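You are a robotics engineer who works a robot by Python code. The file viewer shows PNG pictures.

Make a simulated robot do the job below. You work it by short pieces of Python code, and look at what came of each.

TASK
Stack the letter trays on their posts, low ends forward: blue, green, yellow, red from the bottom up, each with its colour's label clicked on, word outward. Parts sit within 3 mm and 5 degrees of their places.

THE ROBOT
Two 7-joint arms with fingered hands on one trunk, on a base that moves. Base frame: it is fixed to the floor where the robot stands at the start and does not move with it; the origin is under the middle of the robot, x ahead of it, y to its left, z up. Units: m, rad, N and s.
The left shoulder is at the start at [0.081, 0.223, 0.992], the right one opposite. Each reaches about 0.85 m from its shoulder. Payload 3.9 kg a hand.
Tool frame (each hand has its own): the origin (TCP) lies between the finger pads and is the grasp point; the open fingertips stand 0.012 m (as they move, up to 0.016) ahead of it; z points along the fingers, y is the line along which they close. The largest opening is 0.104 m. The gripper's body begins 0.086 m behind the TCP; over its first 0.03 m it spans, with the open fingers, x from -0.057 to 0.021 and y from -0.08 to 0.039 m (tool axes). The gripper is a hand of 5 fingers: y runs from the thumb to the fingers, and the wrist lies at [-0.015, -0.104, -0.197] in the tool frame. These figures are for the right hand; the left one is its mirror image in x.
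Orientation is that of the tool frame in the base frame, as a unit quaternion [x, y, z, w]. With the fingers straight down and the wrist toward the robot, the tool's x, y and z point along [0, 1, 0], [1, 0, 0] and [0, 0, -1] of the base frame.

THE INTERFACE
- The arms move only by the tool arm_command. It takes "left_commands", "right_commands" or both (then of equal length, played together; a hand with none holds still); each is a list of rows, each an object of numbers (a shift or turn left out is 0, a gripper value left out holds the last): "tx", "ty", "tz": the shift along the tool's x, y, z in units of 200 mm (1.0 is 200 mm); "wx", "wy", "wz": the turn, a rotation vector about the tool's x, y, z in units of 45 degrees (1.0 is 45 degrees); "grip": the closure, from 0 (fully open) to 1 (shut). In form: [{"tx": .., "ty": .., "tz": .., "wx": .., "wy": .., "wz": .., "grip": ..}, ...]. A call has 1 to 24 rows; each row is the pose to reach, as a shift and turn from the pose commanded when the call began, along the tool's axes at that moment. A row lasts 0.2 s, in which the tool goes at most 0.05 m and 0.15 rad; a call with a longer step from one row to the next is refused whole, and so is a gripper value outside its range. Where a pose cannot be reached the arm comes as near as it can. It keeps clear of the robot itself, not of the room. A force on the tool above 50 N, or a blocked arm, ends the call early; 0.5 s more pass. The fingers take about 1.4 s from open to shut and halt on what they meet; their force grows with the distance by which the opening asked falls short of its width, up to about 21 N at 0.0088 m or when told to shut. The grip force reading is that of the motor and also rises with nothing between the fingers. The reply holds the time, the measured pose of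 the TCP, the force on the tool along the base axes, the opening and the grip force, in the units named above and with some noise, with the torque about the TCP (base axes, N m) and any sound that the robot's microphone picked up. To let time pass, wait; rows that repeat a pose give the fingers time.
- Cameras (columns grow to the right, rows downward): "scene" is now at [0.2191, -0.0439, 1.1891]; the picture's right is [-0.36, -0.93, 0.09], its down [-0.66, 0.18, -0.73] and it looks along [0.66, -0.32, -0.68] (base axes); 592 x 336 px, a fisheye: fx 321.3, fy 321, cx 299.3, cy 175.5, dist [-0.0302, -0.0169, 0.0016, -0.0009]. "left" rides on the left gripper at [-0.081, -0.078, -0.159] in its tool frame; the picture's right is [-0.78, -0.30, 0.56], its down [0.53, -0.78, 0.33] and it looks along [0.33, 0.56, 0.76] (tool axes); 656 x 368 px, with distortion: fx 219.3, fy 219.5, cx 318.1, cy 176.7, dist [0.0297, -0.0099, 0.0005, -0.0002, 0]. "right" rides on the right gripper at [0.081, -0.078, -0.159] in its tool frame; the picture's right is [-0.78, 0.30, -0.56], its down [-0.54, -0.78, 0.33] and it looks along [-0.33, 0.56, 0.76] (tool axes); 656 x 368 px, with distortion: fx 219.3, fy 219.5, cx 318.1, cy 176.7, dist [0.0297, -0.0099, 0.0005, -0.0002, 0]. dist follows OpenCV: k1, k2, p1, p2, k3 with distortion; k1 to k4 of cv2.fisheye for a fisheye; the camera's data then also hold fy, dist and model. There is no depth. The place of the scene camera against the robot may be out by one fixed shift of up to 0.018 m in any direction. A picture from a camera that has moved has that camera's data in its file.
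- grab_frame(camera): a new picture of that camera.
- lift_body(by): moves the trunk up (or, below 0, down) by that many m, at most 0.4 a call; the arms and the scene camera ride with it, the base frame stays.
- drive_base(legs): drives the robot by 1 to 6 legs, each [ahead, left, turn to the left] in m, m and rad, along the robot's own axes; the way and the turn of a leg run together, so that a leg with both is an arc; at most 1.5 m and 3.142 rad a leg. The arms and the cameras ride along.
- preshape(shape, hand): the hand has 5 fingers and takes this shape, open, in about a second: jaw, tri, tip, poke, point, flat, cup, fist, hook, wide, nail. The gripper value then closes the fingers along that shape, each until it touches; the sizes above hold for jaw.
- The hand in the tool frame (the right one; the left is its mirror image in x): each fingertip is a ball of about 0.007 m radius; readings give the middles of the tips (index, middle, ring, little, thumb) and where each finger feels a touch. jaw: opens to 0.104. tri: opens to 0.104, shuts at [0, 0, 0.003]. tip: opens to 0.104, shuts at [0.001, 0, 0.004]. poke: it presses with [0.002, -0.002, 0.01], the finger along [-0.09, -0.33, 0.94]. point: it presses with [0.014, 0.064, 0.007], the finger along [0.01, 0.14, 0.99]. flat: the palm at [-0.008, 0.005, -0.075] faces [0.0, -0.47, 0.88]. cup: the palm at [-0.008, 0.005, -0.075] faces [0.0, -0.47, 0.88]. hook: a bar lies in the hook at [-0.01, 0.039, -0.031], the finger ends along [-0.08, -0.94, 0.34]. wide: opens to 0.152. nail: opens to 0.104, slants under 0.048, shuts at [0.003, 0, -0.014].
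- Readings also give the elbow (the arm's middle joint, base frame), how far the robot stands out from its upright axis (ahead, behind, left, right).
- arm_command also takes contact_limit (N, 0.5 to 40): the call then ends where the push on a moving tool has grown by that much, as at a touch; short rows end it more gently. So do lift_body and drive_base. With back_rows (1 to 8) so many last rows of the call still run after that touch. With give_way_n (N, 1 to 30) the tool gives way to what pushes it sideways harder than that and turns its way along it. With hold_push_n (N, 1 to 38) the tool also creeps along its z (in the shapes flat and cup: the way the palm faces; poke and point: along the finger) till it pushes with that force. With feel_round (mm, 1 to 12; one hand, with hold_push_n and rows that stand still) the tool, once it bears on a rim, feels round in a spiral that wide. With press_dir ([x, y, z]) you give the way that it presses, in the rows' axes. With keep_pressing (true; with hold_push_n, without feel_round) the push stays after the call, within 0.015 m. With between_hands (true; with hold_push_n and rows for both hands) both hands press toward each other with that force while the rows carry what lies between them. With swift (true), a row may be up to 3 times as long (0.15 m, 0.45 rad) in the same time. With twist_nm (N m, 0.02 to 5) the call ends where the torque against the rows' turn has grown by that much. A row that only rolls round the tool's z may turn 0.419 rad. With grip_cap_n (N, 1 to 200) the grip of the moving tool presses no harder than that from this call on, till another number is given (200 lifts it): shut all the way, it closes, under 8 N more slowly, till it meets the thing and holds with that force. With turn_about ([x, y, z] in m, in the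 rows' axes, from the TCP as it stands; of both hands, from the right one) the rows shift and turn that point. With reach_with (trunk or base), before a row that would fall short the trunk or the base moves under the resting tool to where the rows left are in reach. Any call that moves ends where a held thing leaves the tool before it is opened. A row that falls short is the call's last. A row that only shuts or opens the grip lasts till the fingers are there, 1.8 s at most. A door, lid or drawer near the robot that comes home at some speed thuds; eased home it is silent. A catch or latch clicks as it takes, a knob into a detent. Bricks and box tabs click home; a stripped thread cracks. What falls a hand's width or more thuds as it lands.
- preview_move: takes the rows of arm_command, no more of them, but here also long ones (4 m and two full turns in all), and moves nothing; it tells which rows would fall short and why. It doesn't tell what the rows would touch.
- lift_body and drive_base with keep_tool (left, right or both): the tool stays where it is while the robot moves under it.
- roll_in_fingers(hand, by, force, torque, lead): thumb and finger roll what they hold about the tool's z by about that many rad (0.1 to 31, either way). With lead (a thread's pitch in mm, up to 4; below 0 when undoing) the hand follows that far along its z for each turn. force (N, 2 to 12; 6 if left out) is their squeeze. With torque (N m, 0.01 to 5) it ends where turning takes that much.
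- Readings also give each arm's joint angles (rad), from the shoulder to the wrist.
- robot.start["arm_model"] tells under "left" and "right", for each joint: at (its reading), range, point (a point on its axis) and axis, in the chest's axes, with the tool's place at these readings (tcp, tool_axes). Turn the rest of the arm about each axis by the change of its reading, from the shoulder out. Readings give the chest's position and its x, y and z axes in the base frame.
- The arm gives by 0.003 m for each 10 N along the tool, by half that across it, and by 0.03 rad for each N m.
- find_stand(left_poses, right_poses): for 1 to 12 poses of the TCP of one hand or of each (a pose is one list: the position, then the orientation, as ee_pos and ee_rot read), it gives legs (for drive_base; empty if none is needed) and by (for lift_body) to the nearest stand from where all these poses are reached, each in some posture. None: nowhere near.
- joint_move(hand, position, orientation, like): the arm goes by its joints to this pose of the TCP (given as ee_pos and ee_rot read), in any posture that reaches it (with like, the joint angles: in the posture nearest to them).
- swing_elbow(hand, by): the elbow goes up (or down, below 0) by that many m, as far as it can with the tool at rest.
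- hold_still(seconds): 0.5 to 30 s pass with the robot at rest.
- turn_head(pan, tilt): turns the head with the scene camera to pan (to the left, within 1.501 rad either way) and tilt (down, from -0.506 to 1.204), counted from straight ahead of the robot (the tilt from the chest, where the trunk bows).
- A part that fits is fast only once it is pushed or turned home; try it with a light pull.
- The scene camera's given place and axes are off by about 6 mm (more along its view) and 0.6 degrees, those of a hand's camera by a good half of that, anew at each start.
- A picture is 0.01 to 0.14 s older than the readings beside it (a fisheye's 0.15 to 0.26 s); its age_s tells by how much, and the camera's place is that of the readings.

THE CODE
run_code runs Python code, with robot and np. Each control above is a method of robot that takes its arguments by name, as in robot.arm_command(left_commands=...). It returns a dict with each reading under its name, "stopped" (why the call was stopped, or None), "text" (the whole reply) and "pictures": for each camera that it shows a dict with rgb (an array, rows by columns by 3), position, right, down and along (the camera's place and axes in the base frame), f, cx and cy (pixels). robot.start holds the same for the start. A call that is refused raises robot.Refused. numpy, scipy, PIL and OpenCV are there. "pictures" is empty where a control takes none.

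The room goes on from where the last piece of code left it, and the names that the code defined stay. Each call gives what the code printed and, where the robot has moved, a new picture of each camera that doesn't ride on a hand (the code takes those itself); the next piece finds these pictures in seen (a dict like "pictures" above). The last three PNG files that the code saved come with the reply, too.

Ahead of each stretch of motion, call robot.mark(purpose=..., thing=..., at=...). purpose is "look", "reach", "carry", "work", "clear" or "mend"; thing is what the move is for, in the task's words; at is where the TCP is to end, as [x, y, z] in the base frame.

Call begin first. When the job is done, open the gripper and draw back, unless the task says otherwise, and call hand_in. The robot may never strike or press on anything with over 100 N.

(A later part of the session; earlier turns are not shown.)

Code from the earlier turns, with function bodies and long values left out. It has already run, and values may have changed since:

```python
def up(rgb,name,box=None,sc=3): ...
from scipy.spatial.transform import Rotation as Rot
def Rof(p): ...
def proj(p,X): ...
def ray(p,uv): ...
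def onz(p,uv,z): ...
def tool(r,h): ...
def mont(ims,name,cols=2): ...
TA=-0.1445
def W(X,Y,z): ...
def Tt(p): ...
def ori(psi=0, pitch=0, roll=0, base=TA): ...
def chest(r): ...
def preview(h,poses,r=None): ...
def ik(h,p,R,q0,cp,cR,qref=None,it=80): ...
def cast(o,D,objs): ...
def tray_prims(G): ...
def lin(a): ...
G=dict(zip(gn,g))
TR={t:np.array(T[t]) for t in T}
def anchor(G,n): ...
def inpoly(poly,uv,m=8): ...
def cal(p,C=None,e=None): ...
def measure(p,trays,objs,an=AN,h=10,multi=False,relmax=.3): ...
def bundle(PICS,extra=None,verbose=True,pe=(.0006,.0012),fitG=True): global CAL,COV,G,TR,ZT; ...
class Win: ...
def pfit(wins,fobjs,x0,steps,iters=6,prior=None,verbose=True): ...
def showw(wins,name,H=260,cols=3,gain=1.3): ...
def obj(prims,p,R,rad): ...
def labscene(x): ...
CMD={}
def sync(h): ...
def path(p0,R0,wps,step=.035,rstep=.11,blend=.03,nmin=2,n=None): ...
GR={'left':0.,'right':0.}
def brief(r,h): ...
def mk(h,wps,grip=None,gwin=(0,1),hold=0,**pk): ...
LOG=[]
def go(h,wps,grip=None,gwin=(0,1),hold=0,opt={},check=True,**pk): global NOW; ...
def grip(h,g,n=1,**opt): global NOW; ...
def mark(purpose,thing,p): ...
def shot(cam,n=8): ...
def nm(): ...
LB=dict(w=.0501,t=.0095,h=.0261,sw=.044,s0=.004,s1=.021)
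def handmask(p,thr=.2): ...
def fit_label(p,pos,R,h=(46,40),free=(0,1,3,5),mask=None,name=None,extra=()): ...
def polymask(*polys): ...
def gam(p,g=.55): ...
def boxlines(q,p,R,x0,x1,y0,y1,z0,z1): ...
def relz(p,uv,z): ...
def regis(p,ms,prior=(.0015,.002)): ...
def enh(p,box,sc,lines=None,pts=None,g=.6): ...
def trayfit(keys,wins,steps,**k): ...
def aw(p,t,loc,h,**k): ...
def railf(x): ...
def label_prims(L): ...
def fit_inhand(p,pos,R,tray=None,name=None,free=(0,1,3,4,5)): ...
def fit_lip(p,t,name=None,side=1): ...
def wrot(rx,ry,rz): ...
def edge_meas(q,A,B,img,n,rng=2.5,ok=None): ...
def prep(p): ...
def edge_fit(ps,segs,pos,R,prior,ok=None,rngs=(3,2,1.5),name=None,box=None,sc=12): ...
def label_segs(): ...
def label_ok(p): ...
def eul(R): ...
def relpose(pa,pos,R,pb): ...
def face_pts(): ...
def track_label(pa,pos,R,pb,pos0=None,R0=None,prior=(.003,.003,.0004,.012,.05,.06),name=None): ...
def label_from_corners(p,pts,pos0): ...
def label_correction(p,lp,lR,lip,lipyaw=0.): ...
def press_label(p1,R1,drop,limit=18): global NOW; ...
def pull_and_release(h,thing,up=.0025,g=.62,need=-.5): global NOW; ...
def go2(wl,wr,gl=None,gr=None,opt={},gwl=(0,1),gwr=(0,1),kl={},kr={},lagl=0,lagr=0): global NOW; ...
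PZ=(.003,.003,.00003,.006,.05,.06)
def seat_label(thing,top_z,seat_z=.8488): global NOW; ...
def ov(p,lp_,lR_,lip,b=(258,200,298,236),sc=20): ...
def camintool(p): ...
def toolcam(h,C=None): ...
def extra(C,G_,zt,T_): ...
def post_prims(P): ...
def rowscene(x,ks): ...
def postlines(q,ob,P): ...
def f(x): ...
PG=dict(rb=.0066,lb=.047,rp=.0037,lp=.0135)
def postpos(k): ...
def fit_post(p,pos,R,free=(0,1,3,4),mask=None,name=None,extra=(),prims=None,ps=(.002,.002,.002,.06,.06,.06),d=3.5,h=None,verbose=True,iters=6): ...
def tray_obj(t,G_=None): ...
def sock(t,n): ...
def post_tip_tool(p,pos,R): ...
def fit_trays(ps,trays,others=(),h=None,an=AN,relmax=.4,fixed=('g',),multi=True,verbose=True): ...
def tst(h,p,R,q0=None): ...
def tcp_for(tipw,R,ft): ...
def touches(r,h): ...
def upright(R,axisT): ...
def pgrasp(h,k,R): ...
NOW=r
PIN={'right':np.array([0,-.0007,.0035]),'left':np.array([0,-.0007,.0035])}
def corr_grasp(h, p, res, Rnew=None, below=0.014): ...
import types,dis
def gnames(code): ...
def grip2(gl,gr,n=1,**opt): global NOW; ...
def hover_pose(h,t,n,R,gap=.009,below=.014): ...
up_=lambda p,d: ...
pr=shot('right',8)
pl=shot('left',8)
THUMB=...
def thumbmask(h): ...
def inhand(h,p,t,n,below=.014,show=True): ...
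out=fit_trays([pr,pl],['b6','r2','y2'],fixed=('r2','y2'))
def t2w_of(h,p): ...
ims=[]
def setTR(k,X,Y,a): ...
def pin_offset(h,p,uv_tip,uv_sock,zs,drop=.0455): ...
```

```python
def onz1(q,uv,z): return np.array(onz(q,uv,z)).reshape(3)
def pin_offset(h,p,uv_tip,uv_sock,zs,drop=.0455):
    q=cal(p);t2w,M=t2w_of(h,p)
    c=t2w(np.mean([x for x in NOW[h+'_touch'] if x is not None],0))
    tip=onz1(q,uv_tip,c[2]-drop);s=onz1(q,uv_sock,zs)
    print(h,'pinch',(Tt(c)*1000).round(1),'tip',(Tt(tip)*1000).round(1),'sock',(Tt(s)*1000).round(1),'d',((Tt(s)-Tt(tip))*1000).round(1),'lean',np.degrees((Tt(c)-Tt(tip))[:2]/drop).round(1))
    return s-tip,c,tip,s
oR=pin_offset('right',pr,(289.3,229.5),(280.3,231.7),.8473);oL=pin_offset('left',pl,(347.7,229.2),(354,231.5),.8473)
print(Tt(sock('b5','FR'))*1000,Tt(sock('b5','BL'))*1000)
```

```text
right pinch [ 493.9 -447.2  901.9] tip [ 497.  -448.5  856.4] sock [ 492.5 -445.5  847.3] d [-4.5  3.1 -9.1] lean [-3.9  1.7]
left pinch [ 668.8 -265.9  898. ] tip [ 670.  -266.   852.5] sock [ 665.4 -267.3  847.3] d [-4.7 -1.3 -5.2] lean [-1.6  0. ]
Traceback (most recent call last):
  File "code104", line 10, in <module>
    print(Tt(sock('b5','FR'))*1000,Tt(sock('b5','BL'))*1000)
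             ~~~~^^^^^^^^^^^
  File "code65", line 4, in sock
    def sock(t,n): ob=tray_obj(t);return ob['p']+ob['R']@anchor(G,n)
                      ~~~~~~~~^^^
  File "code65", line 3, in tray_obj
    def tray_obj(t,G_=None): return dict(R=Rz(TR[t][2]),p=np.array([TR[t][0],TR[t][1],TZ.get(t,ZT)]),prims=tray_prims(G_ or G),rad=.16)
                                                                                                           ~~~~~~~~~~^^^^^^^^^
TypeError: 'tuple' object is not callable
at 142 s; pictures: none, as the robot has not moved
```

```python
import gc
cands=[o for o in gc.get_objects() if isinstance(o,types.FunctionType) and o.__name__=='box']
print(cands)
def dshort(f):
    return ' '.join((str(i.argrepr) if i.argrepr else '')+('' if i.opname.startswith('LOAD') else '<'+i.opname[:9]+'>') for i in dis.get_instructions(f) if i.opname not in('RESUME','PUSH_NULL','CACHE'))
print(dshort(tray_prims)[:2500])
print(post_prims(PG))
fs=[k for k,v in globals().items() if isinstance(v,types.FunctionType) and v.__globals__ is globals()];print(fs)
```

```text
[]
'sx sy hs wy xf xb hw hf t tf ro ri xs' split + NULL|self <CALL> <GET_ITER> k <SWAP> <BUILD_LIS> <SWAP> <GET_ITER> to L2<FOR_ITER> k, G<STORE_FAS> k <BINARY_SU> <LIST_APPE> to L1<JUMP_BACK> <END_FOR> <POP_TOP> <SWAP> k<STORE_FAS> <UNPACK_SE> sx, sy<STORE_FAS> hs, wy<STORE_FAS> xf, xb<STORE_FAS> hw, hf<STORE_FAS> t, tf<STORE_FAS> ro, ri<STORE_FAS> xs<STORE_FAS> np array + NULL|self hw, hf -<BINARY_OP> <UNARY_NEG> 0 xs, xf -<BINARY_OP> <BUILD_LIS> <CALL> n, n<STORE_FAS> np linalg norm + NULL|self n <CALL> /<BINARY_OP> n, n<STORE_FAS> n, xs 0 hw <BUILD_LIS> @<BINARY_OP> <BUILD_TUP> <BUILD_LIS> ex<STORE_FAS> box + NULL xf 0.0001 +<BINARY_OP> xb 0.0001 -<BINARY_OP> wy <UNARY_NEG> 0.0001 +<BINARY_OP> wy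 0.0001 -<BINARY_OP> 0 tf 1 <CALL> box + NULL xf, xb wy, t -<BINARY_OP> wy 0 hw 0 ex <CALL> box + NULL xf, xb wy <UNARY_NEG> wy <UNARY_NEG> t +<BINARY_OP> 0 hw 0 ex <CALL> box + NULL xb, t -<BINARY_OP> xb, wy <UNARY_NEG> wy 0 hw 0 <CALL> box + NULL xf, xf t +<BINARY_OP> wy <UNARY_NEG> wy 0 hf 0 <CALL> <BUILD_LIS> P<STORE_FAS> (1, -1) <GET_ITER> to L7<FOR_ITER> a<STORE_FAS> (1, -1) <GET_ITER> to L5<FOR_ITER> b<STORE_FAS> P append + NULL|self cyl + NULL a sx *<BINARY_OP> b sy *<BINARY_OP> 0 hs, ro 0 ri <BUILD_TUP> <CALL> <CALL> <POP_TOP> to L4<JUMP_BACK> <END_FOR> <POP_TOP> 'ny' G <CONTAINS_> to L6<POP_JUMP_> to L3<JUMP_BACK> P append + NULL|self box + NULL xf, xf t +<BINARY_OP> a G 'ny' <BINARY_SU> *<BINARY_OP> G 'nw' <BINARY_SU> 2 /<BINARY_OP> -<BINARY_OP> a G 'ny' <BINARY_SU> *<BINARY_OP> G 'nw' <BINARY_SU> 2 /<BINARY_OP> +<BINARY_OP> hf, hf G 'nh' <BINARY_SU> +<BINARY_OP> 0 <CALL> <CALL> <POP_TOP> to L3<JUMP_BACK> <END_FOR> <POP_TOP> P <RETURN_VA> <SWAP> <POP_TOP> <SWAP> k<STORE_FAS> <RERAISE>
[('cyl', 0, 0, -0.046, 0, 0.0066, 0, ()), ('cyl', 0, 0, 0, 0.0123, 0.0037, 1, ()), ('cyl', 0, 0, 0, 0.0135, 0.0027, 4, ()), ('cyl', 0, 0, -0.0595, -0.046, 0.0037, 2, ())]
['up', 'snap', 'Kof', 'Rof', 'proj', 'ray', 'onz', 'tri', 'crop', 'cal', 'Rz', 'tp', 'unpack', 'tool', 'tips', 'ballring', 'mont', 'ortho', 'W', 'Tt', 'ori', 'pose', 'show', 'fk', 'chest', 'row', 'preview', 'rel', 'o0', 'pv', 'ik', 'test', 'cyl', 'ball', 'cast', 'tray_prims', 'lin', 'patch', 'visible', 'showp', 'tray_obj', 'anchor', 'inpoly', 'measure', 'bundle', 'pfit', 'showw', 'label_prims', 'obj', 'labscene', 'f', 'sync', 'path', 'brief', 'mk', 'go', 'grip', 'mark', 'shot', 'nm', 'handmask', 'fit_label', 'polymask', 'gam', 'boxlines', 'relz', 'regis', 'enh', 'trayfit', 'aw', 'railf', 'FM', 'fit_inhand', 'fit_lip',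 'wrot', 'edge_meas', 'prep', 'edge_fit', 'label_segs', 'label_ok', 'eul', 'relpose', 'face_pts', 'track_label', 'label_from_corners', 'label_correction', 'press_label', 'pull_and_release', 'go2', 'seat_label', 'ov', 'camintool', 'toolcam', 'extra', 'post_prims', 'rowscene', 'postlines', 'postpos', 'fit_post', 'sock', 'post_tip_tool', 'fit_trays', 'tst', 'tcp_for', 'touches', 'THM', 'upright', 'THM2', 'SM', 'pgrasp', 'corr_grasp', 'gnames', 'grip2', 'hover_pose', 'up_', 'thumbmask', 'inhand', 't2w_of', 'setTR', 'pin_offset', 'onz1', 'dshort']
at 142 s; pictures: none, as the robot has not moved
```

```python
def findprims():
    seen_=0
    for o in gc.get_objects():
        if isinstance(o,dict) and 'prims' in o and isinstance(o['prims'],list) and 'rad' in o:
            ks=[x for x in o['prims'] if x[0]!='cyl']
            if ks:
                print(len(o['prims']),ks[:2]);seen_+=1
                if seen_>2:return
findprims()
print(dshort(cast)[:2600])
```

```text
11 [('poly', array([[-1.,  0.,  0.],
       [ 1.,  0.,  0.],
       [ 0., -1.,  0.],
       [ 0.,  1.,  0.],
       [ 0.,  0., -1.],
       [ 0.,  0.,  1.]]), array([0.1177, 0.1177, 0.0847, 0.0847, 0.    , 0.003 ]), 1), ('poly', array([[-1.    ,  0.    ,  0.    ],
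       [ 1.    ,  0.    ,  0.    ],
       [ 0.    , -1.    ,  0.    ],
       [ 0.    ,  1.    ,  0.    ],
       [ 0.    ,  0.    , -1.    ],
       [ 0.    ,  0.    ,  1.    ],
       [-0.6794,  0.    ,  0.7337]]), array([ 0.1178,  0.1178, -0.0819,  0.0848,  0.    ,  0.0338,  0.0917]), 0)]
11 [('poly', array([[-1.,  0.,  0.],
       [ 1.,  0.,  0.],
       [ 0., -1.,  0.],
       [ 0.,  1.,  0.],
       [ 0.,  0., -1.],
       [ 0.,  0.,  1.]]), array([0.1177, 0.1177, 0.0847, 0.0847, 0.    , 0.003 ]), 1), ('poly', array([[-1.    ,  0.    ,  0.    ],
       [ 1.    ,  0.    ,  0.    ],
       [ 0.    , -1.    ,  0.    ],
       [ 0.    ,  1.    ,  0.    ],
       [ 0.    ,  0.    , -1.    ],
       [ 0.    ,  0.    ,  1.    ],
       [-0.6794,  0.    ,  0.7337]]), array([ 0.1178,  0.1178, -0.0819,  0.0848,  0.    ,  0.0338,  0.0917]), 0)]
11 [('poly', array([[-1.,  0.,  0.],
       [ 1.,  0.,  0.],
       [ 0., -1.,  0.],
       [ 0.,  1.,  0.],
       [ 0.,  0., -1.],
       [ 0.,  0.,  1.]]), array([0.1177, 0.1177, 0.0847, 0.0847, 0.    , 0.003 ]), 1), ('poly', array([[-1.    ,  0.    ,  0.    ],
       [ 1.    ,  0.    ,  0.    ],
       [ 0.    , -1.    ,  0.    ],
       [ 0.    ,  1.    ,  0.    ],
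       [ 0.    ,  0.    , -1.    ],
       [ 0.    ,  0.    ,  1.    ],
       [-0.6794,  0.    ,  0.7337]]), array([ 0.1178,  0.1178, -0.0819,  0.0848,  0.    ,  0.0338,  0.0917]), 0)]
len + NULL D <CALL> n<STORE_FAS> np full + NULL|self n np inf <CALL> T<STORE_FAS> np zeros + NULL|self n int <CALL> ID<STORE_FAS> np zeros + NULL|self n 3 <BUILD_TUP> <CALL> NN<STORE_FAS> D mean + NULL|self 0 <CALL> dm, dm<STORE_FAS> np linalg norm + NULL|self dm <CALL> /=<BINARY_OP> dm<STORE_FAS> np arccos + NULL|self np clip + NULL|self D, dm @<BINARY_OP> min + NULL|self <CALL> -1 1 <CALL> <CALL> ang<STORE_FAS> enumerate + NULL objs <CALL> <GET_ITER> <EXTENDED_> to L10<FOR_ITER> <UNPACK_SE> oi, ob<STORE_FAS> ob 'R' <BINARY_SU> ob 'p' <BINARY_SU> ob 'prims' <BINARY_SU> ob 'rad' <BINARY_SU> <BUILD_TUP> <UNPACK_SE> R, p<STORE_FAS> prims, rad<STORE_FAS> p, o -<BINARY_OP> v<STORE_FAS> np linalg norm + NULL|self v <CALL> dv<STORE_FAS> dv rad bool(>)<COMPARE_O> to L2<POP_JUMP_> np arccos + NULL|self np clip + NULL|self v, dm @<BINARY_OP> dv /<BINARY_OP> -1 1 <CALL> <CALL> ang np arcsin + NULL|self rad dv /<BINARY_OP> <CALL> +<BINARY_OP> bool(>)<COMPARE_O> to L2<POP_JUMP_> to L1<JUMP_BACK> R T o, p -<BINARY_OP> @<BINARY_OP> ol<STORE_FAS> D, R @<BINARY_OP> Dl<STORE_FAS> prims <GET_ITER> <EXTENDED_> to L9<FOR_ITER> pr<STORE_FAS> pr 0 <BINARY_SU> 'poly' bool(==)<COMPARE_O> to L4<POP_JUMP_> pr <UNPACK_SE> _<STORE_FAS> N<STORE_FAS> d<STORE_FAS> cls<STORE_FAS> Dl N T @<BINARY_OP> den<STORE_FAS> 1e-12 den np abs + NULL|self den <CALL> 1e-12 <<COMPARE_O> <STORE_SUB> d N ol @<BINARY_OP> -<BINARY_OP> den /<BINARY_OP> t<STORE_FAS> np where + NULL|self den 0 <<COMPARE_O> t np inf <UNARY_NEG> <CALL> te<STORE_FAS> te argmax + NULL|self 1 <CALL> k<STORE_FAS> te max + NULL|self 1 <CALL> t0<STORE_FAS> np where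 + NULL|self den 0 ><COMPARE_O> t np inf <CALL> min + NULL|self 1 <CALL> t1<STORE_FAS> t0 t1 <<COMPARE_O> t0 0 ><COMPARE_O> &<BINARY_OP> t0 T <<COMPARE_O> &<BINARY_OP> m<STORE_FAS> t0 m <BINARY_SU> T m <STORE_SUB> oi 1 +<BINARY_OP> 1000 *<BINARY_OP> cls 20 *<BINARY_OP> +<BINARY_OP> k m <BINARY_SU> +<BINARY_OP> ID m <STORE_SUB> 0 NN m <STORE_SUB> <EXTENDED_> to L3<JUMP_BACK> pr 0 <BINARY_SU> 'ball' bool(==)<COMPARE_O> to L5<POP_JUMP_> pr <UNPACK_SE> _<STORE_FAS> c<STORE_FAS> r<STORE_FAS> cls<STORE_FAS> ol c -<BINARY_OP> oc<STORE_FAS> Dl oc @<BINARY_OP> b<STORE_FAS> b b *<BINARY_OP> oc oc @<BINARY_OP> r r *<BINARY_OP> -<BINARY_OP> -<BINARY_OP> ds<STORE_FAS> b <UNARY_NEG> np sqrt + NULL|self np maximum + NULL|self ds 0 <CALL> <CALL> -<BINARY_OP> t0<STORE_FAS> ds 0 ><COMPARE_O> t0 0 ><COMPARE_O> &<BINARY_OP> t0 T <<COMPARE_O> &<BINARY_OP> m<STORE_FAS> t0 m <BINARY_SU> T m <STORE_SUB> oi 1 +<BINARY_OP> 1000 *<BINARY_OP> cls 20 *<BINARY_OP> +<BINARY_OP> 10 +<BINARY_OP> ID m <ST
at 142 s; pictures: none, as the robot has not moved
```

```python
def box(x0,x1,y0,y1,z0,z1,cls=0,ex=()):
    N=[[-1.,0,0],[1,0,0],[0,-1,0],[0,1,0],[0,0,-1],[0,0,1]];d=[-x0,x1,-y0,y1,-z0,z1]
    for n_,d_ in ex: N.append(list(n_));d.append(d_)
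    return ('poly',np.array(N,float),np.array(d,float),cls)
print(tray_prims(G)[1][2].round(4))
KEEP={k:v for k,v in globals().items() if isinstance(v,types.FunctionType) and v.__globals__ is globals() and k!='f'}
KEEP.update({k:globals()[k] for k in ['AM','AN','CAL','CAMT','COV','G','GAM','GK','L20','LB','PG','PZS','R20','RD','SIG','TA','TR','TZ','ZT','cR1','cp1','gn','HM']})
def fix():
    for k,v in KEEP.items():
        if globals().get(k) is not v and not (callable(v) and callable(globals().get(k))): print('restored',k);globals()[k]=v
# names used by helpers but not defined / not callable
import builtins
for k,v in KEEP.items():
    if isinstance(v,types.FunctionType):
        for g_ in gnames(v.__code__):
            if g_ not in globals() and not hasattr(builtins,g_): print('missing',g_,'in',k)
from scipy.optimize import least_squares
def post_from_pts(h,p,top,sh,tip,below=.014,sig=(.4,.5,.7)):
    tc=toolcam(h);c=np.mean([x for x in NOW[h+'_touch'] if x is not None],0)
    def pts(x):
        a=np.array([x[3],x[4],1.]);a/=np.linalg.norm(a)   # axis, pointing to the lower tip (tool frame)
        return x[:3]-a*.0135,x[:3],x[:3]+a*.0595,a
    def rs(x):
        P=pts(x);a=P[3];e=[]
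        for X,uv,s in zip(P[:3],(top,sh,tip),sig):
            if uv is not None: e+=list((np.array(proj(tc,X)).reshape(2)-uv)/s)
        d=c-x[:3];l=d@a;e+=list((d-a*l)[:2]/.0005)+[(l-below)/.0012,x[3]/.06,x[4]/.06]
        return e
    s=least_squares(rs,np.r_[c-[0,0,below],0,0]);P=pts(s.x)
    print(h,'tool: shoulder',(P[1]*1000).round(1),'tip',(P[2]*1000).round(1),'lean',np.degrees(s.x[3:]).round(1),'res',np.round(s.fun,1))
    return P[2],P[3]
def sock_tool(h,p,uv,zs):
    # socket in the tool frame, height taken from the commanded and the read pose
    tc=toolcam(h);pm,Rm=tool(p['now'],h);z=.6*CMD[h][0][2]+.4*pm[2]
    d=np.array(ray(tc,uv)).reshape(3);o=tc['position'];up_t=Rm.T@np.array([0,0,1.])
    t=((zs-z)-o@up_t)/(d@up_t);return o+t*d
tR,aR=post_from_pts('right',pr,(333.2,220.3),(322.8,222.7),(289.3,229.5));tL,aL=post_from_pts('left',pl,(303.5,216),(313.7,219),(347.7,229.2))
sR=sock_tool('right',pr,(280.3,231.7),.8473);sL=sock_tool('left',pl,(354,231.5),.8473)
print((sR*1000).round(1),(sL*1000).round(1))
for h,s_,t_ in(('right',sR,tR),('left',sL,tL)): print(h,'shift table',(Tt(tool(NOW,h)[1]@(s_-t_))*1000).round(1))
```

```text
[ 0.1178  0.1178 -0.0819  0.0848  0.      0.0338  0.0917]
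right tool: shoulder [ -1.8  -1.5 -11.7] tip [-1.7  2.8 47.6] lean [0.1 4.1] res [-0.2 -0.3 -0.4 -0.9 -0.7 -0.8  2.1  1.6  1.1  0.   1.2]
left tool: shoulder [  0.1  -1.3 -11.3] tip [-1.  -0.6 48.1] lean [-1.1  0.7] res [ 0.2 -0.2  0.4 -0.1  0.4 -0.3 -1.1  0.3  1.1 -0.3  0.2]
[ 1.6 -0.2 57.9] [-2.4 -2.5 57.8]
right shift table [ -3.9   2.  -10.3]
left shift table [-2.3 -0.3 -9.7]
at 142 s; pictures: none, as the robot has not moved
```

```python
def insert(h,tip_t,sock_t,a_t=None,k=.7,extra=.002,lim=3):
    pc,Rc=CMD[h];Rm=tool(NOW,h)[1]
    tipw=Rm@tip_t;d=Rm@(sock_t-tip_t);Rn=Rc;dR=np.eye(3)
    if a_t is not None:
        aw=Rm@a_t;v=np.cross(aw,[0,0,-1.]);dR=Rot.from_rotvec(k*v).as_matrix();Rn=dR@Rc
    p1=pc+tipw-dR@tipw+np.array([d[0],d[1],0]);gap=-d[2]
    wp=[(p1+np.array([0,0,-(gap-.005)]),Rn),(p1+np.array([0,0,-(gap+.0135+extra)]),Rn)]
    r=go(h,wp,step=.005,opt=dict(contact_limit=lim))
    print('sank below socket top by %.1f mm'%((p1[2]-gap-tool(r,h)[0][2])*1000),r.get(h+'_touch'))
    return r
KEEP['insert']=insert
mark('carry','post into the blue front-right socket',CMD['right'][0]+np.array([0,0,-.024]))
r=insert('right',tR,sR,aR)
mark('carry','post into the blue back-left socket',CMD['left'][0]+np.array([0,0,-.024]))
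r=insert('left',tL,sL,aL)
pr=shot('right',6);pl=shot('left',6)
mont([enh(pr,(255,190,345,260),8),enh(pl,(291,190,381,260),8)],nm(),2)
```

```text
right t 144.2 T [ 493.  -444.1  881.5] rot [-0.5  2.9 20.3] F [1.2 0.1 2.2] M [ 0.   -0.01  0.01] w 0.0069 gf 6.2 elb [ 0.3  -0.78  1.07] stop None
   > left_touch: [[-0.0013, 0.0064, 0.0043], -, -, -, [-0.0012, -0.0072, 0.003]]
   > right_touch: [[-0.0016, 0.0072, 0.0035], -, -, -, [-0.0011, -0.0063, 0.0027]]
   > right joints allow a turn about the tool's z of: [1.92, -3.84]
sank below socket top by 13.5 mm [[-0.0016, 0.0072, 0.0035], None, None, None, [-0.0011, -0.0063, 0.0027]]
left t 146.4 T [ 663.9 -263.8  881.6] rot [  0.7   0.1 -29.8] F [ 0.6 -0.1  1.6] M [-0.02  0.01 -0.01] w 0.0077 gf 6.7 elb [0.42 0.05 1.05] stop stopped in row 7 (left hand): the force on the tool changed by as much as was asked; the commanded pose now lies on the row's line, as far along as the tool got
   > left_touch: [[-0.001, 0.0061, 0.0051], -, -, -, [-0.0009, -0.0078, 0.0034]]
   > right_touch: [[-0.0016, 0.0056, 0.0051], -, -, -, [-0.0005, -0.0058, 0.0035]]
   > left joints allow a turn about the tool's z of: [1.571, -2.269]
   > stopped in row 7 (left hand): the force on the tool changed by as much as was asked; the commanded pose now lies on the row's line, as far along as the tool got
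sank below socket top by 13.9 mm [[-0.001, 0.0061, 0.0051], None, None, None, [-0.0009, -0.0078, 0.0034]]
at 146 s; pictures: scene, v093.png
```

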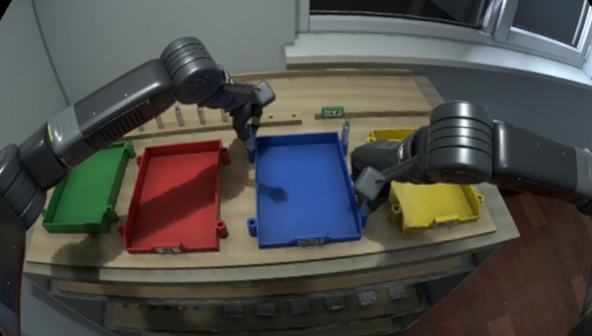

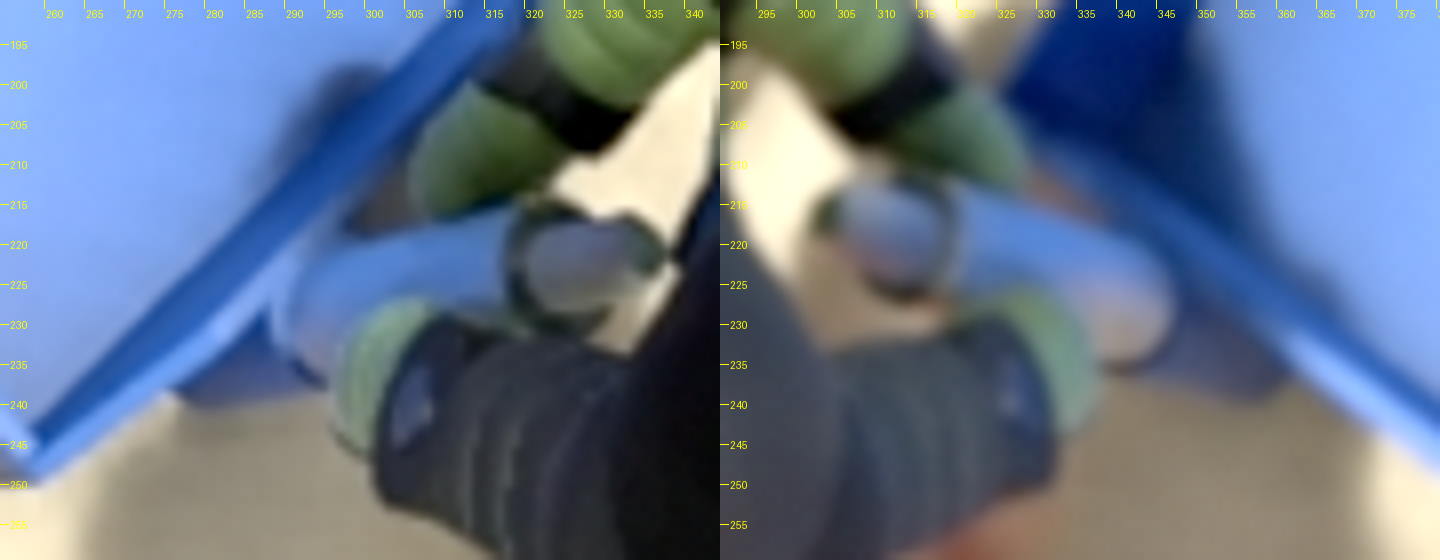

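```python
def step1():
    global NOW
    mark('clear','posts in the blue tray',CMD['right'][0]+np.array([0,0,.05]))
    r=grip2(.70,.70)
    sync('left')
    pL,RL=CMD['left'];pR,RR=CMD['right']
    R2=ori(10);ph=pgrasp('left',2,R2)+np.array([0,0,.04])
    wl=[(np.r_[pL[:2],.935],RL),(W(.72,-.05,.945),ori(-10)),(up_(ph,.025)+W(-.01,-.02,0),R2),(ph,R2)]
    wr=[(np.r_[pR[:2],.935],RR),(W(.50,-.53,.975),ori(25))]
    mark('reach','next post',ph)
    r=go2(wl,wr)
step1()
pl=shot('left',8);pr=shot('right',8)
resL=fit_post(pl,postpos(2),np.eye(3),name=nm())
pgL,ptL=corr_grasp('left',pl,resL);print(Tt(pgL)*1000,ptL*1000)
up(pr['rgb'],nm(),sc=2)
```

```text
left w 0.0293 gf 0.0 touch None F [0.18, 0.15, 0.25] None
right w 0.0278 gf 0.0 touch None F [0.12, 0.05, 0.41] None
left t 152.6 T [780.6 157.1 904.5] rot [0.5 0.2 9.6] F [ 0.1 -0.3  0.4] M [-0.02  0.01 -0.02] w 0.0293 gf 0.0 elb [0.37 0.14 1.08] stop None
   > left joints allow a turn about the tool's z of: [0.349, -1.047]
   > right joints allow a turn about the tool's z of: [2.618, -3.491]
right t 152.6 T [ 499.7 -529.1  976.1] rot [-0.2  0.5 25.4] F [-0.7 -0.1 -0.1] M [-0.01  0.01 -0.01] w 0.0279 gf 0.0 elb [ 0.23 -0.82  1.11] stop None
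   > left joints allow a turn about the tool's z of: [0.349, -1.047]
   > right joints allow a turn about the tool's z of: [2.618, -3.491]
post shoulder [779.7 160.1 874. ] tip [776.4 164.1 814.7] lean [ 3.2 -3.9] sd [ 0.3  0.3 14.  12.4]
[777.8651 163.106  863.5399] [ 4.0559 -1.4962 43.4985]
at 153 s; pictures: scene, v094.png, v095.png
```

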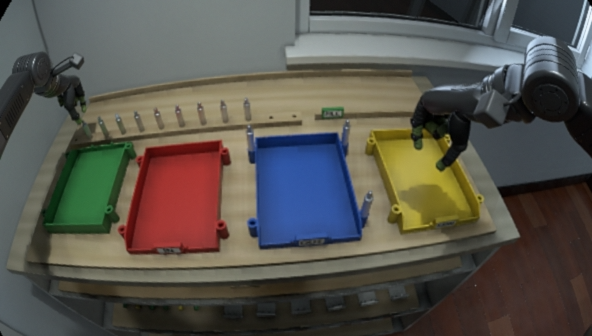

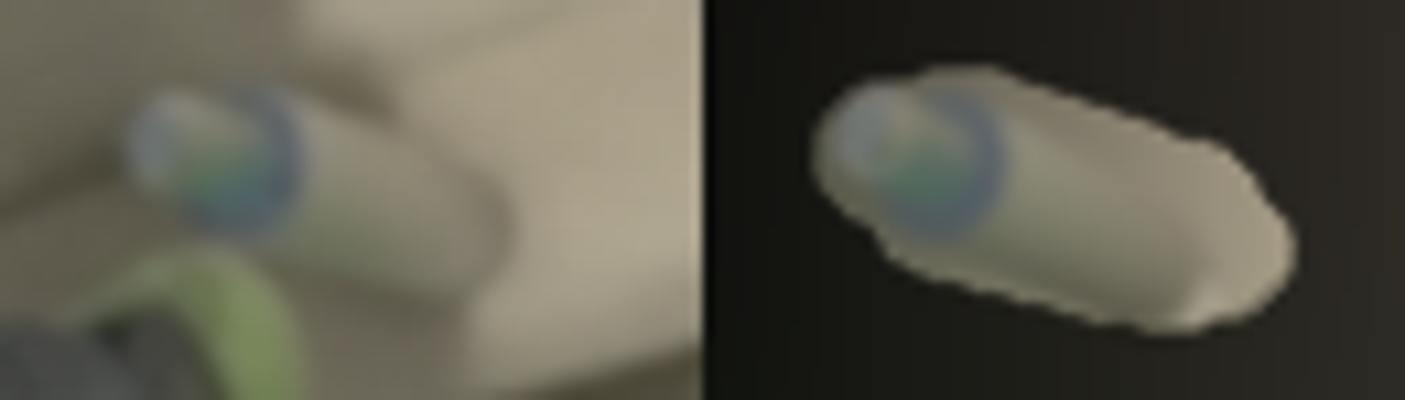

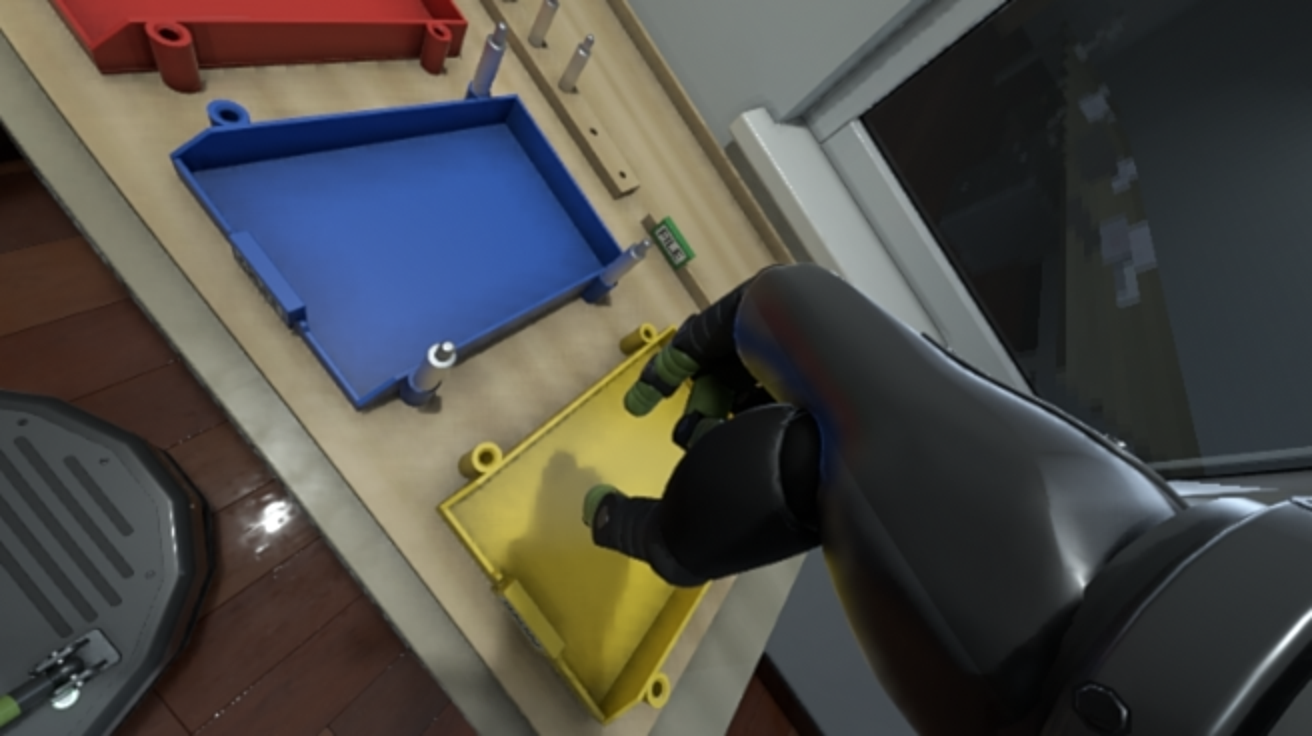

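```python
def corr_grasp(h,p,res,Rnew=None,below=.014):
    pt,Rp=post_tip_tool(p,res[0]+np.array([0,0,-below]),res[1])
    pc,Rc=CMD[h]; Rm=tool(p['now'],h)[1]
    Rn=Rc if Rnew is None else Rnew
    return pc+Rm@pt-Rm@Rc.T@Rn@PIN[h],pt
KEEP['corr_grasp']=corr_grasp
def hbox(h,b): return b if h=='right' else (636-b[2],b[1],636-b[0],b[3])
def descend_post(h,k,pg):
    R=CMD[h][1];mark('reach','post in the rack',pg)
    go(h,[(up_(pg,.028),R),(pg,R)])
    p=shot(h,8);res=fit_post(p,postpos(k),np.eye(3));pt=corr_grasp(h,p,res)[1];print('post in tool',(pt*1000).round(1))
    return p,res,pt
pgL,ptL=corr_grasp('left',pl,resL)
pl,resL,ptL=descend_post('left',2,pgL)
enh(pl,hbox('left',(270,190,350,260)),8).save(nm())
```

```text
left t 153.6 T [780.8 160.7 863. ] rot [0.3 0.2 9.6] F [-0.4  0.4 -0.1] M [0.04 0.02 0.  ] w 0.0293 gf 0.1 elb [0.37 0.14 1.06] stop None
   > left joints allow a turn about the tool's z of: [0.349, -1.047]
post shoulder [779.1 160.1 874. ] tip [775.4 161.6 814.6] lean [ 3.5 -1.4] sd [ 0.2  0.2 11.  11.8]
post in tool [ 0.4 -2.2  3.9]
at 154 s; pictures: scene, v096.png
```

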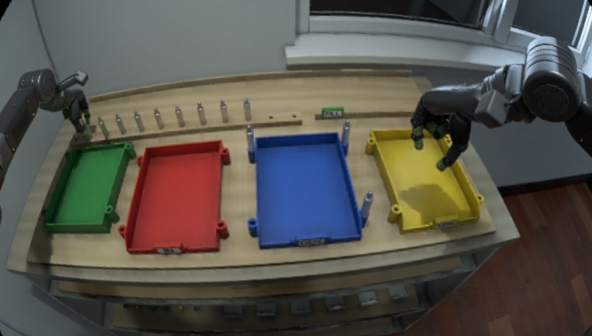

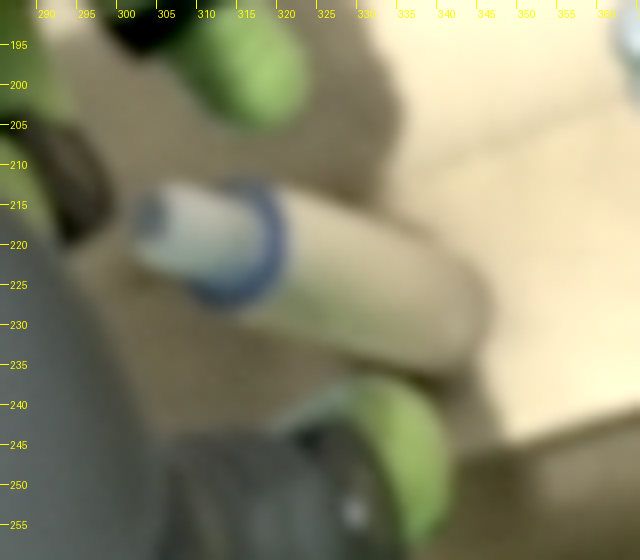

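```python
def pinch_lift(h):
    r=grip(h,1.,1,grip_cap_n=7)
    t=[x for x in r.get(h+'_touch',[]) if x is not None]
    assert len(t)==2 and abs(t[0][0]+t[1][0])<.005,t
    p,R=CMD[h]
    r=go(h,[(up_(p,.022),R)],step=.008)
    t=[x for x in r.get(h+'_touch',[]) if x is not None];assert len(t)==2
    return p,R
def zoom_post(h,p,sc=14): 
    n=nm();enh(p,hbox(h,(266,203,342,250)),sc).save(n)
def step2():
    h='left';Rs=ori(-30);hp=hover_pose(h,'b5','FL',Rs)+W(-.002,.001,0)
    mark('carry','post to the blue tray',hp)
    p,R=pinch_lift(h)
    go(h,[(up_(p,.05),R),(W(.73,.13,.925),ori(5)),(up_(hp,.018)+W(.015,.03,0),Rs),(hp,Rs)])
step2()
pl=shot('left',8);zoom_post('left',pl)
```

```text
left t 155.2 T [780.7 160.9 863. ] rot [0.4 0.4 9.7] F [-0.2 -0.7  0.2] M [ 0.   -0.03  0.02] w 0.0078 gf 7.2 elb [0.37 0.14 1.06] stop None
   > left_mean force: [0.23, -0.05, 0.24]
   > left_touch: [[-0.0011, 0.005, 0.0055], -, -, -, [0.0018, -0.009, 0.0031]]
   > right_mean force: [-0.29, 0.12, 0.08]
   > left joints allow a turn about the tool's z of: [0.349, -1.047]
   tips [[-0.0008, 0.0097, 0.004], [0.0082, -0.0035, -0.0516], [0.0245, -0.0069, -0.0599], [0.036, -0.0085, -0.0674], [0.0004, -0.0136, 0.0024]]
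left t 156.5 T [780.9 161.9 887.8] rot [0.4 0.4 9.7] F [-0.4  0.6 -0.5] M [ 0.01 -0.03  0.02] w 0.0082 gf 7.5 elb [0.37 0.14 1.07] stop None
   > left_touch: [[-0.0015, 0.0047, 0.0054], -, -, -, [-0.0007, -0.0089, 0.0029]]
   > left joints allow a turn about the tool's z of: [0.349, -1.047]
left t 161.2 T [ 495.2 -262.2  905.2] rot [ -0.    0.3 -29.8] F [-1.1 -0.9  0.1] M [ 0.01 -0.02  0.  ] w 0.0075 gf 4.3 elb [0.39 0.1  1.06] stop None
   > left_touch: [[0.0, 0.0053, 0.0047], -, -, -, [0.0001, -0.0089, 0.0033]]
   > left joints allow a turn about the tool's z of: [3.84, -2.443]
at 161 s; pictures: scene, v097.png
```

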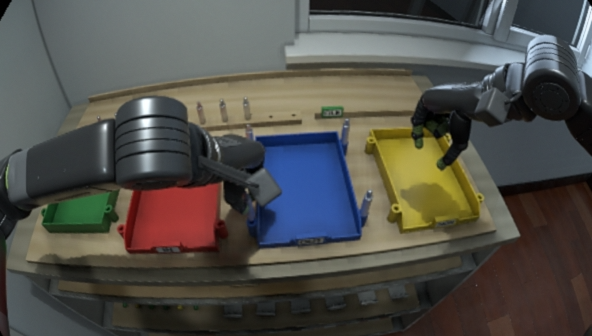

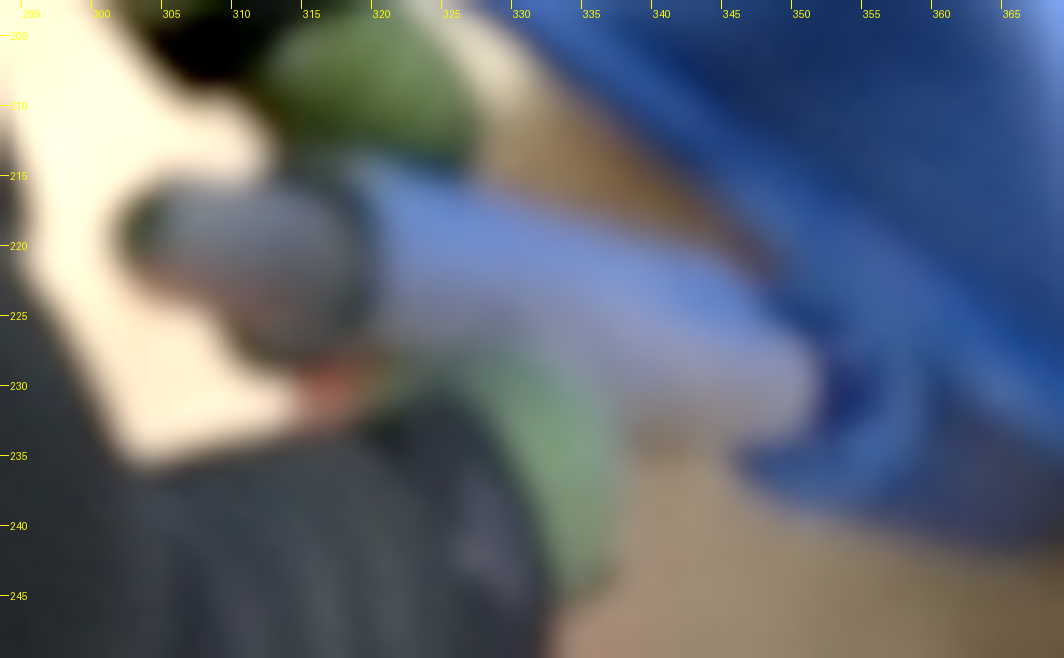

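```python
tL,aL=post_from_pts('left',pl,(303.3,219),(313.5,221.3),(349,229.7));sL=sock_tool('left',pl,(352.3,230),.8473)
print('shift',(Tt(tool(NOW,'left')[1]@(sL-tL))*1000).round(1))
mark('carry','post into the blue front-left socket',CMD['left'][0]+np.array([0,0,-.024]))
r=insert('left',tL,sL,aL)
pl=shot('left',6);zoom_post('left',pl,9)
```

```text
left tool: shoulder [  1.3  -2.7 -10.5] tip [-1.6 -1.2 48.9] lean [-2.7  1.4] res [-0.2 -0.5  0.7 -0.1  0.  -0.5 -1.1  1.   0.5 -0.8  0.4]
shift [ 0.9 -0.2 -9. ]
left t 162.8 T [ 494.7 -265.2  882.6] rot [  2.3   0.3 -30. ] F [-0.1 -0.5  2.6] M [-0.02 -0.01  0.02] w 0.0075 gf 4.3 elb [0.4  0.09 1.05] stop None
   > left_touch: [[0.0004, 0.0049, 0.0042], -, -, -, [-0.0001, -0.0092, 0.0033]]
   > left joints allow a turn about the tool's z of: [3.84, -1.92]
sank below socket top by 13.6 mm [[0.0004, 0.0049, 0.0042], None, None, None, [-0.0001, -0.0092, 0.0033]]
at 163 s; pictures: scene, v098.png
```

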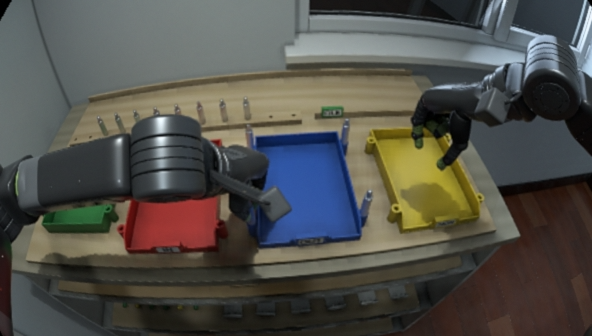

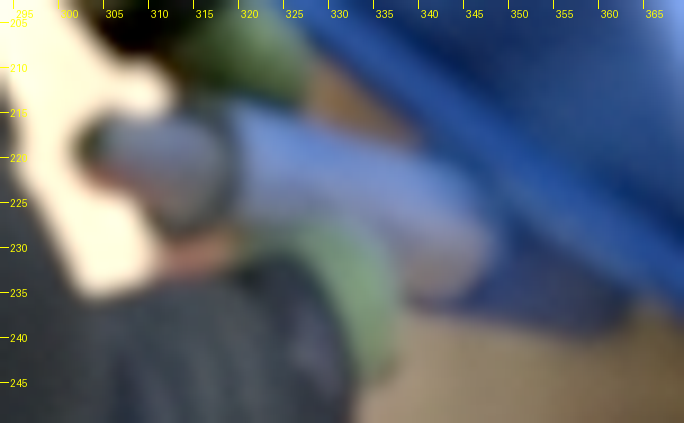

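```python
print(LB, PZ)
def step3():
    h='left';p,R=CMD[h]
    poses=[(np.r_[p[:2],.94],R),(W(.56,-.08,.95),ori(30)),(W(.6227,.1066,.90),ori(90)),(W(.6227,.1066,.82),ori(90)),(W(.6227,.1066,.95),ori(90)),(W(.61,0,.96),ori(45)),(W(.6,-.12,.96),ori(0)),(W(.59,-.24,.96),ori(-45)),(W(.58,-.3556,.93),ori(-90)),(W(.58,-.3556,.89),ori(-90))]
    print(preview(h,poses)['text'])
    cp,cR=chest(NOW);q=NOW[h+'_joint angles']
    for p_,R_ in poses:
        q,e,m,el=ik(h,p_,R_,q,cp,cR);print(Tt(p_).round(3),np.round(q,2),'err %.3f marg %.2f'%(e,m),Tt(el).round(2))
step3()
print([(j['range']) for j in robot.start['arm_model']['left']['joints']] if 'joints' in robot.start['arm_model']['left'] else robot.start['arm_model']['left'].keys())
```

```text
{'w': 0.05, 't': 0.0092, 'h': 0.0253, 'sw': 0.0408, 's0': 0.0044, 's1': 0.0209, 'hh': 0.012, 'sl': 0.004} (0.003, 0.003, 3e-05, 0.006, 0.05, 0.06)
every row is in reach
left fingertips at the last pose, as now bent (base frame): [[0.521, -0.444, 0.884], [0.532, -0.434, 0.945], [0.549, -0.433, 0.952], [0.561, -0.435, 0.958], [0.524, -0.42, 0.886]]
[ 0.495 -0.264  0.94 ] [ 1.56  0.54 -1.34  2.17  1.02 -1.49  1.05] err 0.000 marg 0.34 [0.41 0.09 1.08]
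[ 0.56 -0.08  0.95] [ 1.68  0.81 -1.43  2.08  0.99 -1.81  1.68] err 0.000 marg 0.20 [0.36 0.16 1.11]
[0.623 0.107 0.9  ] [ 1.75  0.82 -1.71  1.46  1.1  -1.87  2.15] err 0.000 marg 0.14 [0.35 0.16 1.12]
[0.623 0.107 0.82 ] [ 1.61  0.8  -1.75  1.42  1.04 -1.73  2.22] err 0.000 marg 0.27 [0.36 0.16 1.09]
[0.623 0.107 0.95 ] [ 1.97  0.8  -1.9   1.45  1.25 -1.85  2.13] err 0.000 marg 0.16 [0.35 0.16 1.17]
[0.61 0.   0.96] [ 2.02  0.85 -1.87  1.84  1.15 -1.6   1.76] err 0.000 marg 0.41 [0.33 0.17 1.18]
[ 0.6  -0.12  0.96] [ 1.99  0.8  -1.81  1.96  1.17 -1.24  1.26] err 0.000 marg 0.56 [0.35 0.16 1.18]
[ 0.59 -0.24  0.96] [ 1.87  0.62 -1.66  1.79  1.46 -0.97  0.46] err 0.000 marg 0.72 [0.39 0.11 1.16]
[ 0.58  -0.356  0.93 ] [ 1.63  0.27 -1.44  1.36  1.82 -1.12 -0.54] err 0.000 marg 0.67 [0.44 0.01 1.09]
[ 0.58  -0.356  0.89 ] [ 1.57  0.27 -1.47  1.36  1.78 -1.06 -0.57] err 0.000 marg 0.67 [0.44 0.01 1.07]
dict_keys(['at', 'range', 'point', 'axis', 'slides', 'tcp', 'tool_axes'])
at 163 s; pictures: scene
```

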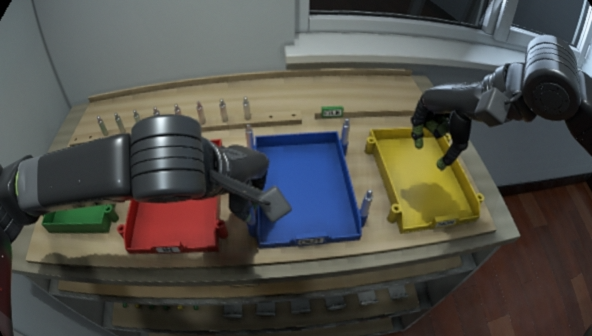

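```python
def preshape(h,s):
    global NOW
    r=robot.preshape(shape=s,hand=h);NOW=r;LOG.append(r);GR[h]=0;brief(r,h);print(r[h+'_fingertips']);return r
KEEP['preshape']=preshape
def step4():
    mark('clear','post in the blue tray',up_(CMD['left'][0],.06))
    grip('left',.70,1)
    pl_=W(.7795,-.4455,.885)
    mark('reach','green label and green tray',pl_)
    preshape('right','tri')
    pL,RL=CMD['left'];pR,RR=CMD['right']
    go('left',[(np.r_[pL[:2],.935],RL)])
    wl=[(W(.55,-.10,.955),ori(25)),(W(.6227,.1066,.915),ori(90))]
    wr=[(W(.66,-.50,.975),ori(10)),(W(.775,-.45,.95),ori(0)),(pl_,ori(0))]
    go2(wl,wr,gr=.62,opt=dict(grip_cap_n=200))
    preshape('left','wide')
step4()
pl=shot('left',8);pr=shot('right',8);ps=shot('scene',6)
up(pl['rgb'],nm(),sc=2);enh(pr,(230,170,370,280),8).save(nm())
```

```text
left t 164.6 T [ 495.4 -264.6  881.5] rot [  2.3   0.3 -30. ] F [ 0.8 -0.1  0.2] M [0.01 0.   0.02] w 0.0325 gf 0.0 elb [0.4  0.1  1.05] stop None
   > left_mean force: [0.12, -0.07, 0.5]
   > right_mean force: [-0.26, -0.13, -0.29]
   > left joints allow a turn about the tool's z of: [3.84, -1.92]
   tips [[-0.0003, 0.0226, 0.0044], [0.0089, -0.0023, -0.0478], [0.0251, -0.0066, -0.055], [0.0362, -0.0087, -0.0621], [0.0004, -0.0237, 0.0026]]
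right t 165.5 T [ 500.6 -531.   975.3] rot [-0.1  0.4 25.4] F [0.7 0.3 0.1] M [ 0.   -0.02 -0.02] w 0.0927 gf 0.0 elb [ 0.23 -0.82  1.11] stop None
[[0.0084, 0.0591, 0.0023], [-0.0104, 0.0538, 0.0045], [-0.0249, -0.0067, -0.0557], [-0.0359, -0.0085, -0.0618], [0.0001, -0.0596, 0.0018]]
left t 166.8 T [ 495.6 -265.6  935.7] rot [  2.3   0.3 -30. ] F [ 0.4 -0.6  0. ] M [ 0.02 -0.02 -0.05] w 0.0325 gf 0.2 elb [0.41 0.09 1.08] stop None
   > left joints allow a turn about the tool's z of: [3.84, -2.443]
left t 172.1 T [626.4 106.  916.1] rot [ 0.2  0.2 89.7] F [ 0.7  0.2 -0.5] M [ 0.02 -0.01  0.  ] w 0.0325 gf 0.2 elb [0.35 0.16 1.13] stop None
   > left joints allow a turn about the tool's z of: [3.665, -1.396]
   > right joints allow a turn about the tool's z of: [1.222, -1.047]
right t 172.1 T [ 778.  -442.4  887.1] rot [-0.4  0.5  0.4] F [-0.7  0.2  0.3] M [-0.03 -0.    0.01] w 0.0392 gf 0.0 elb [ 0.42 -0.63  1.07] stop None
   > left joints allow a turn about the tool's z of: [3.665, -1.396]
   > right joints allow a turn about the tool's z of: [1.222, -1.047]
left t 173.0 T [626.4 106.  916. ] rot [ 0.2  0.2 89.6] F [-0.5  0.4 -0.6] M [ 0.    0.   -0.01] w 0.1474 gf 0.0 elb [0.35 0.16 1.13] stop None
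[[-0.004, 0.0792, -0.013], [0.0106, 0.0804, -0.0124], [0.0304, 0.0793, -0.0141], [0.0466, 0.0695, -0.028], [0.0004, -0.0822, -0.0128]]
at 173 s; pictures: scene, v099.png, v100.png
```

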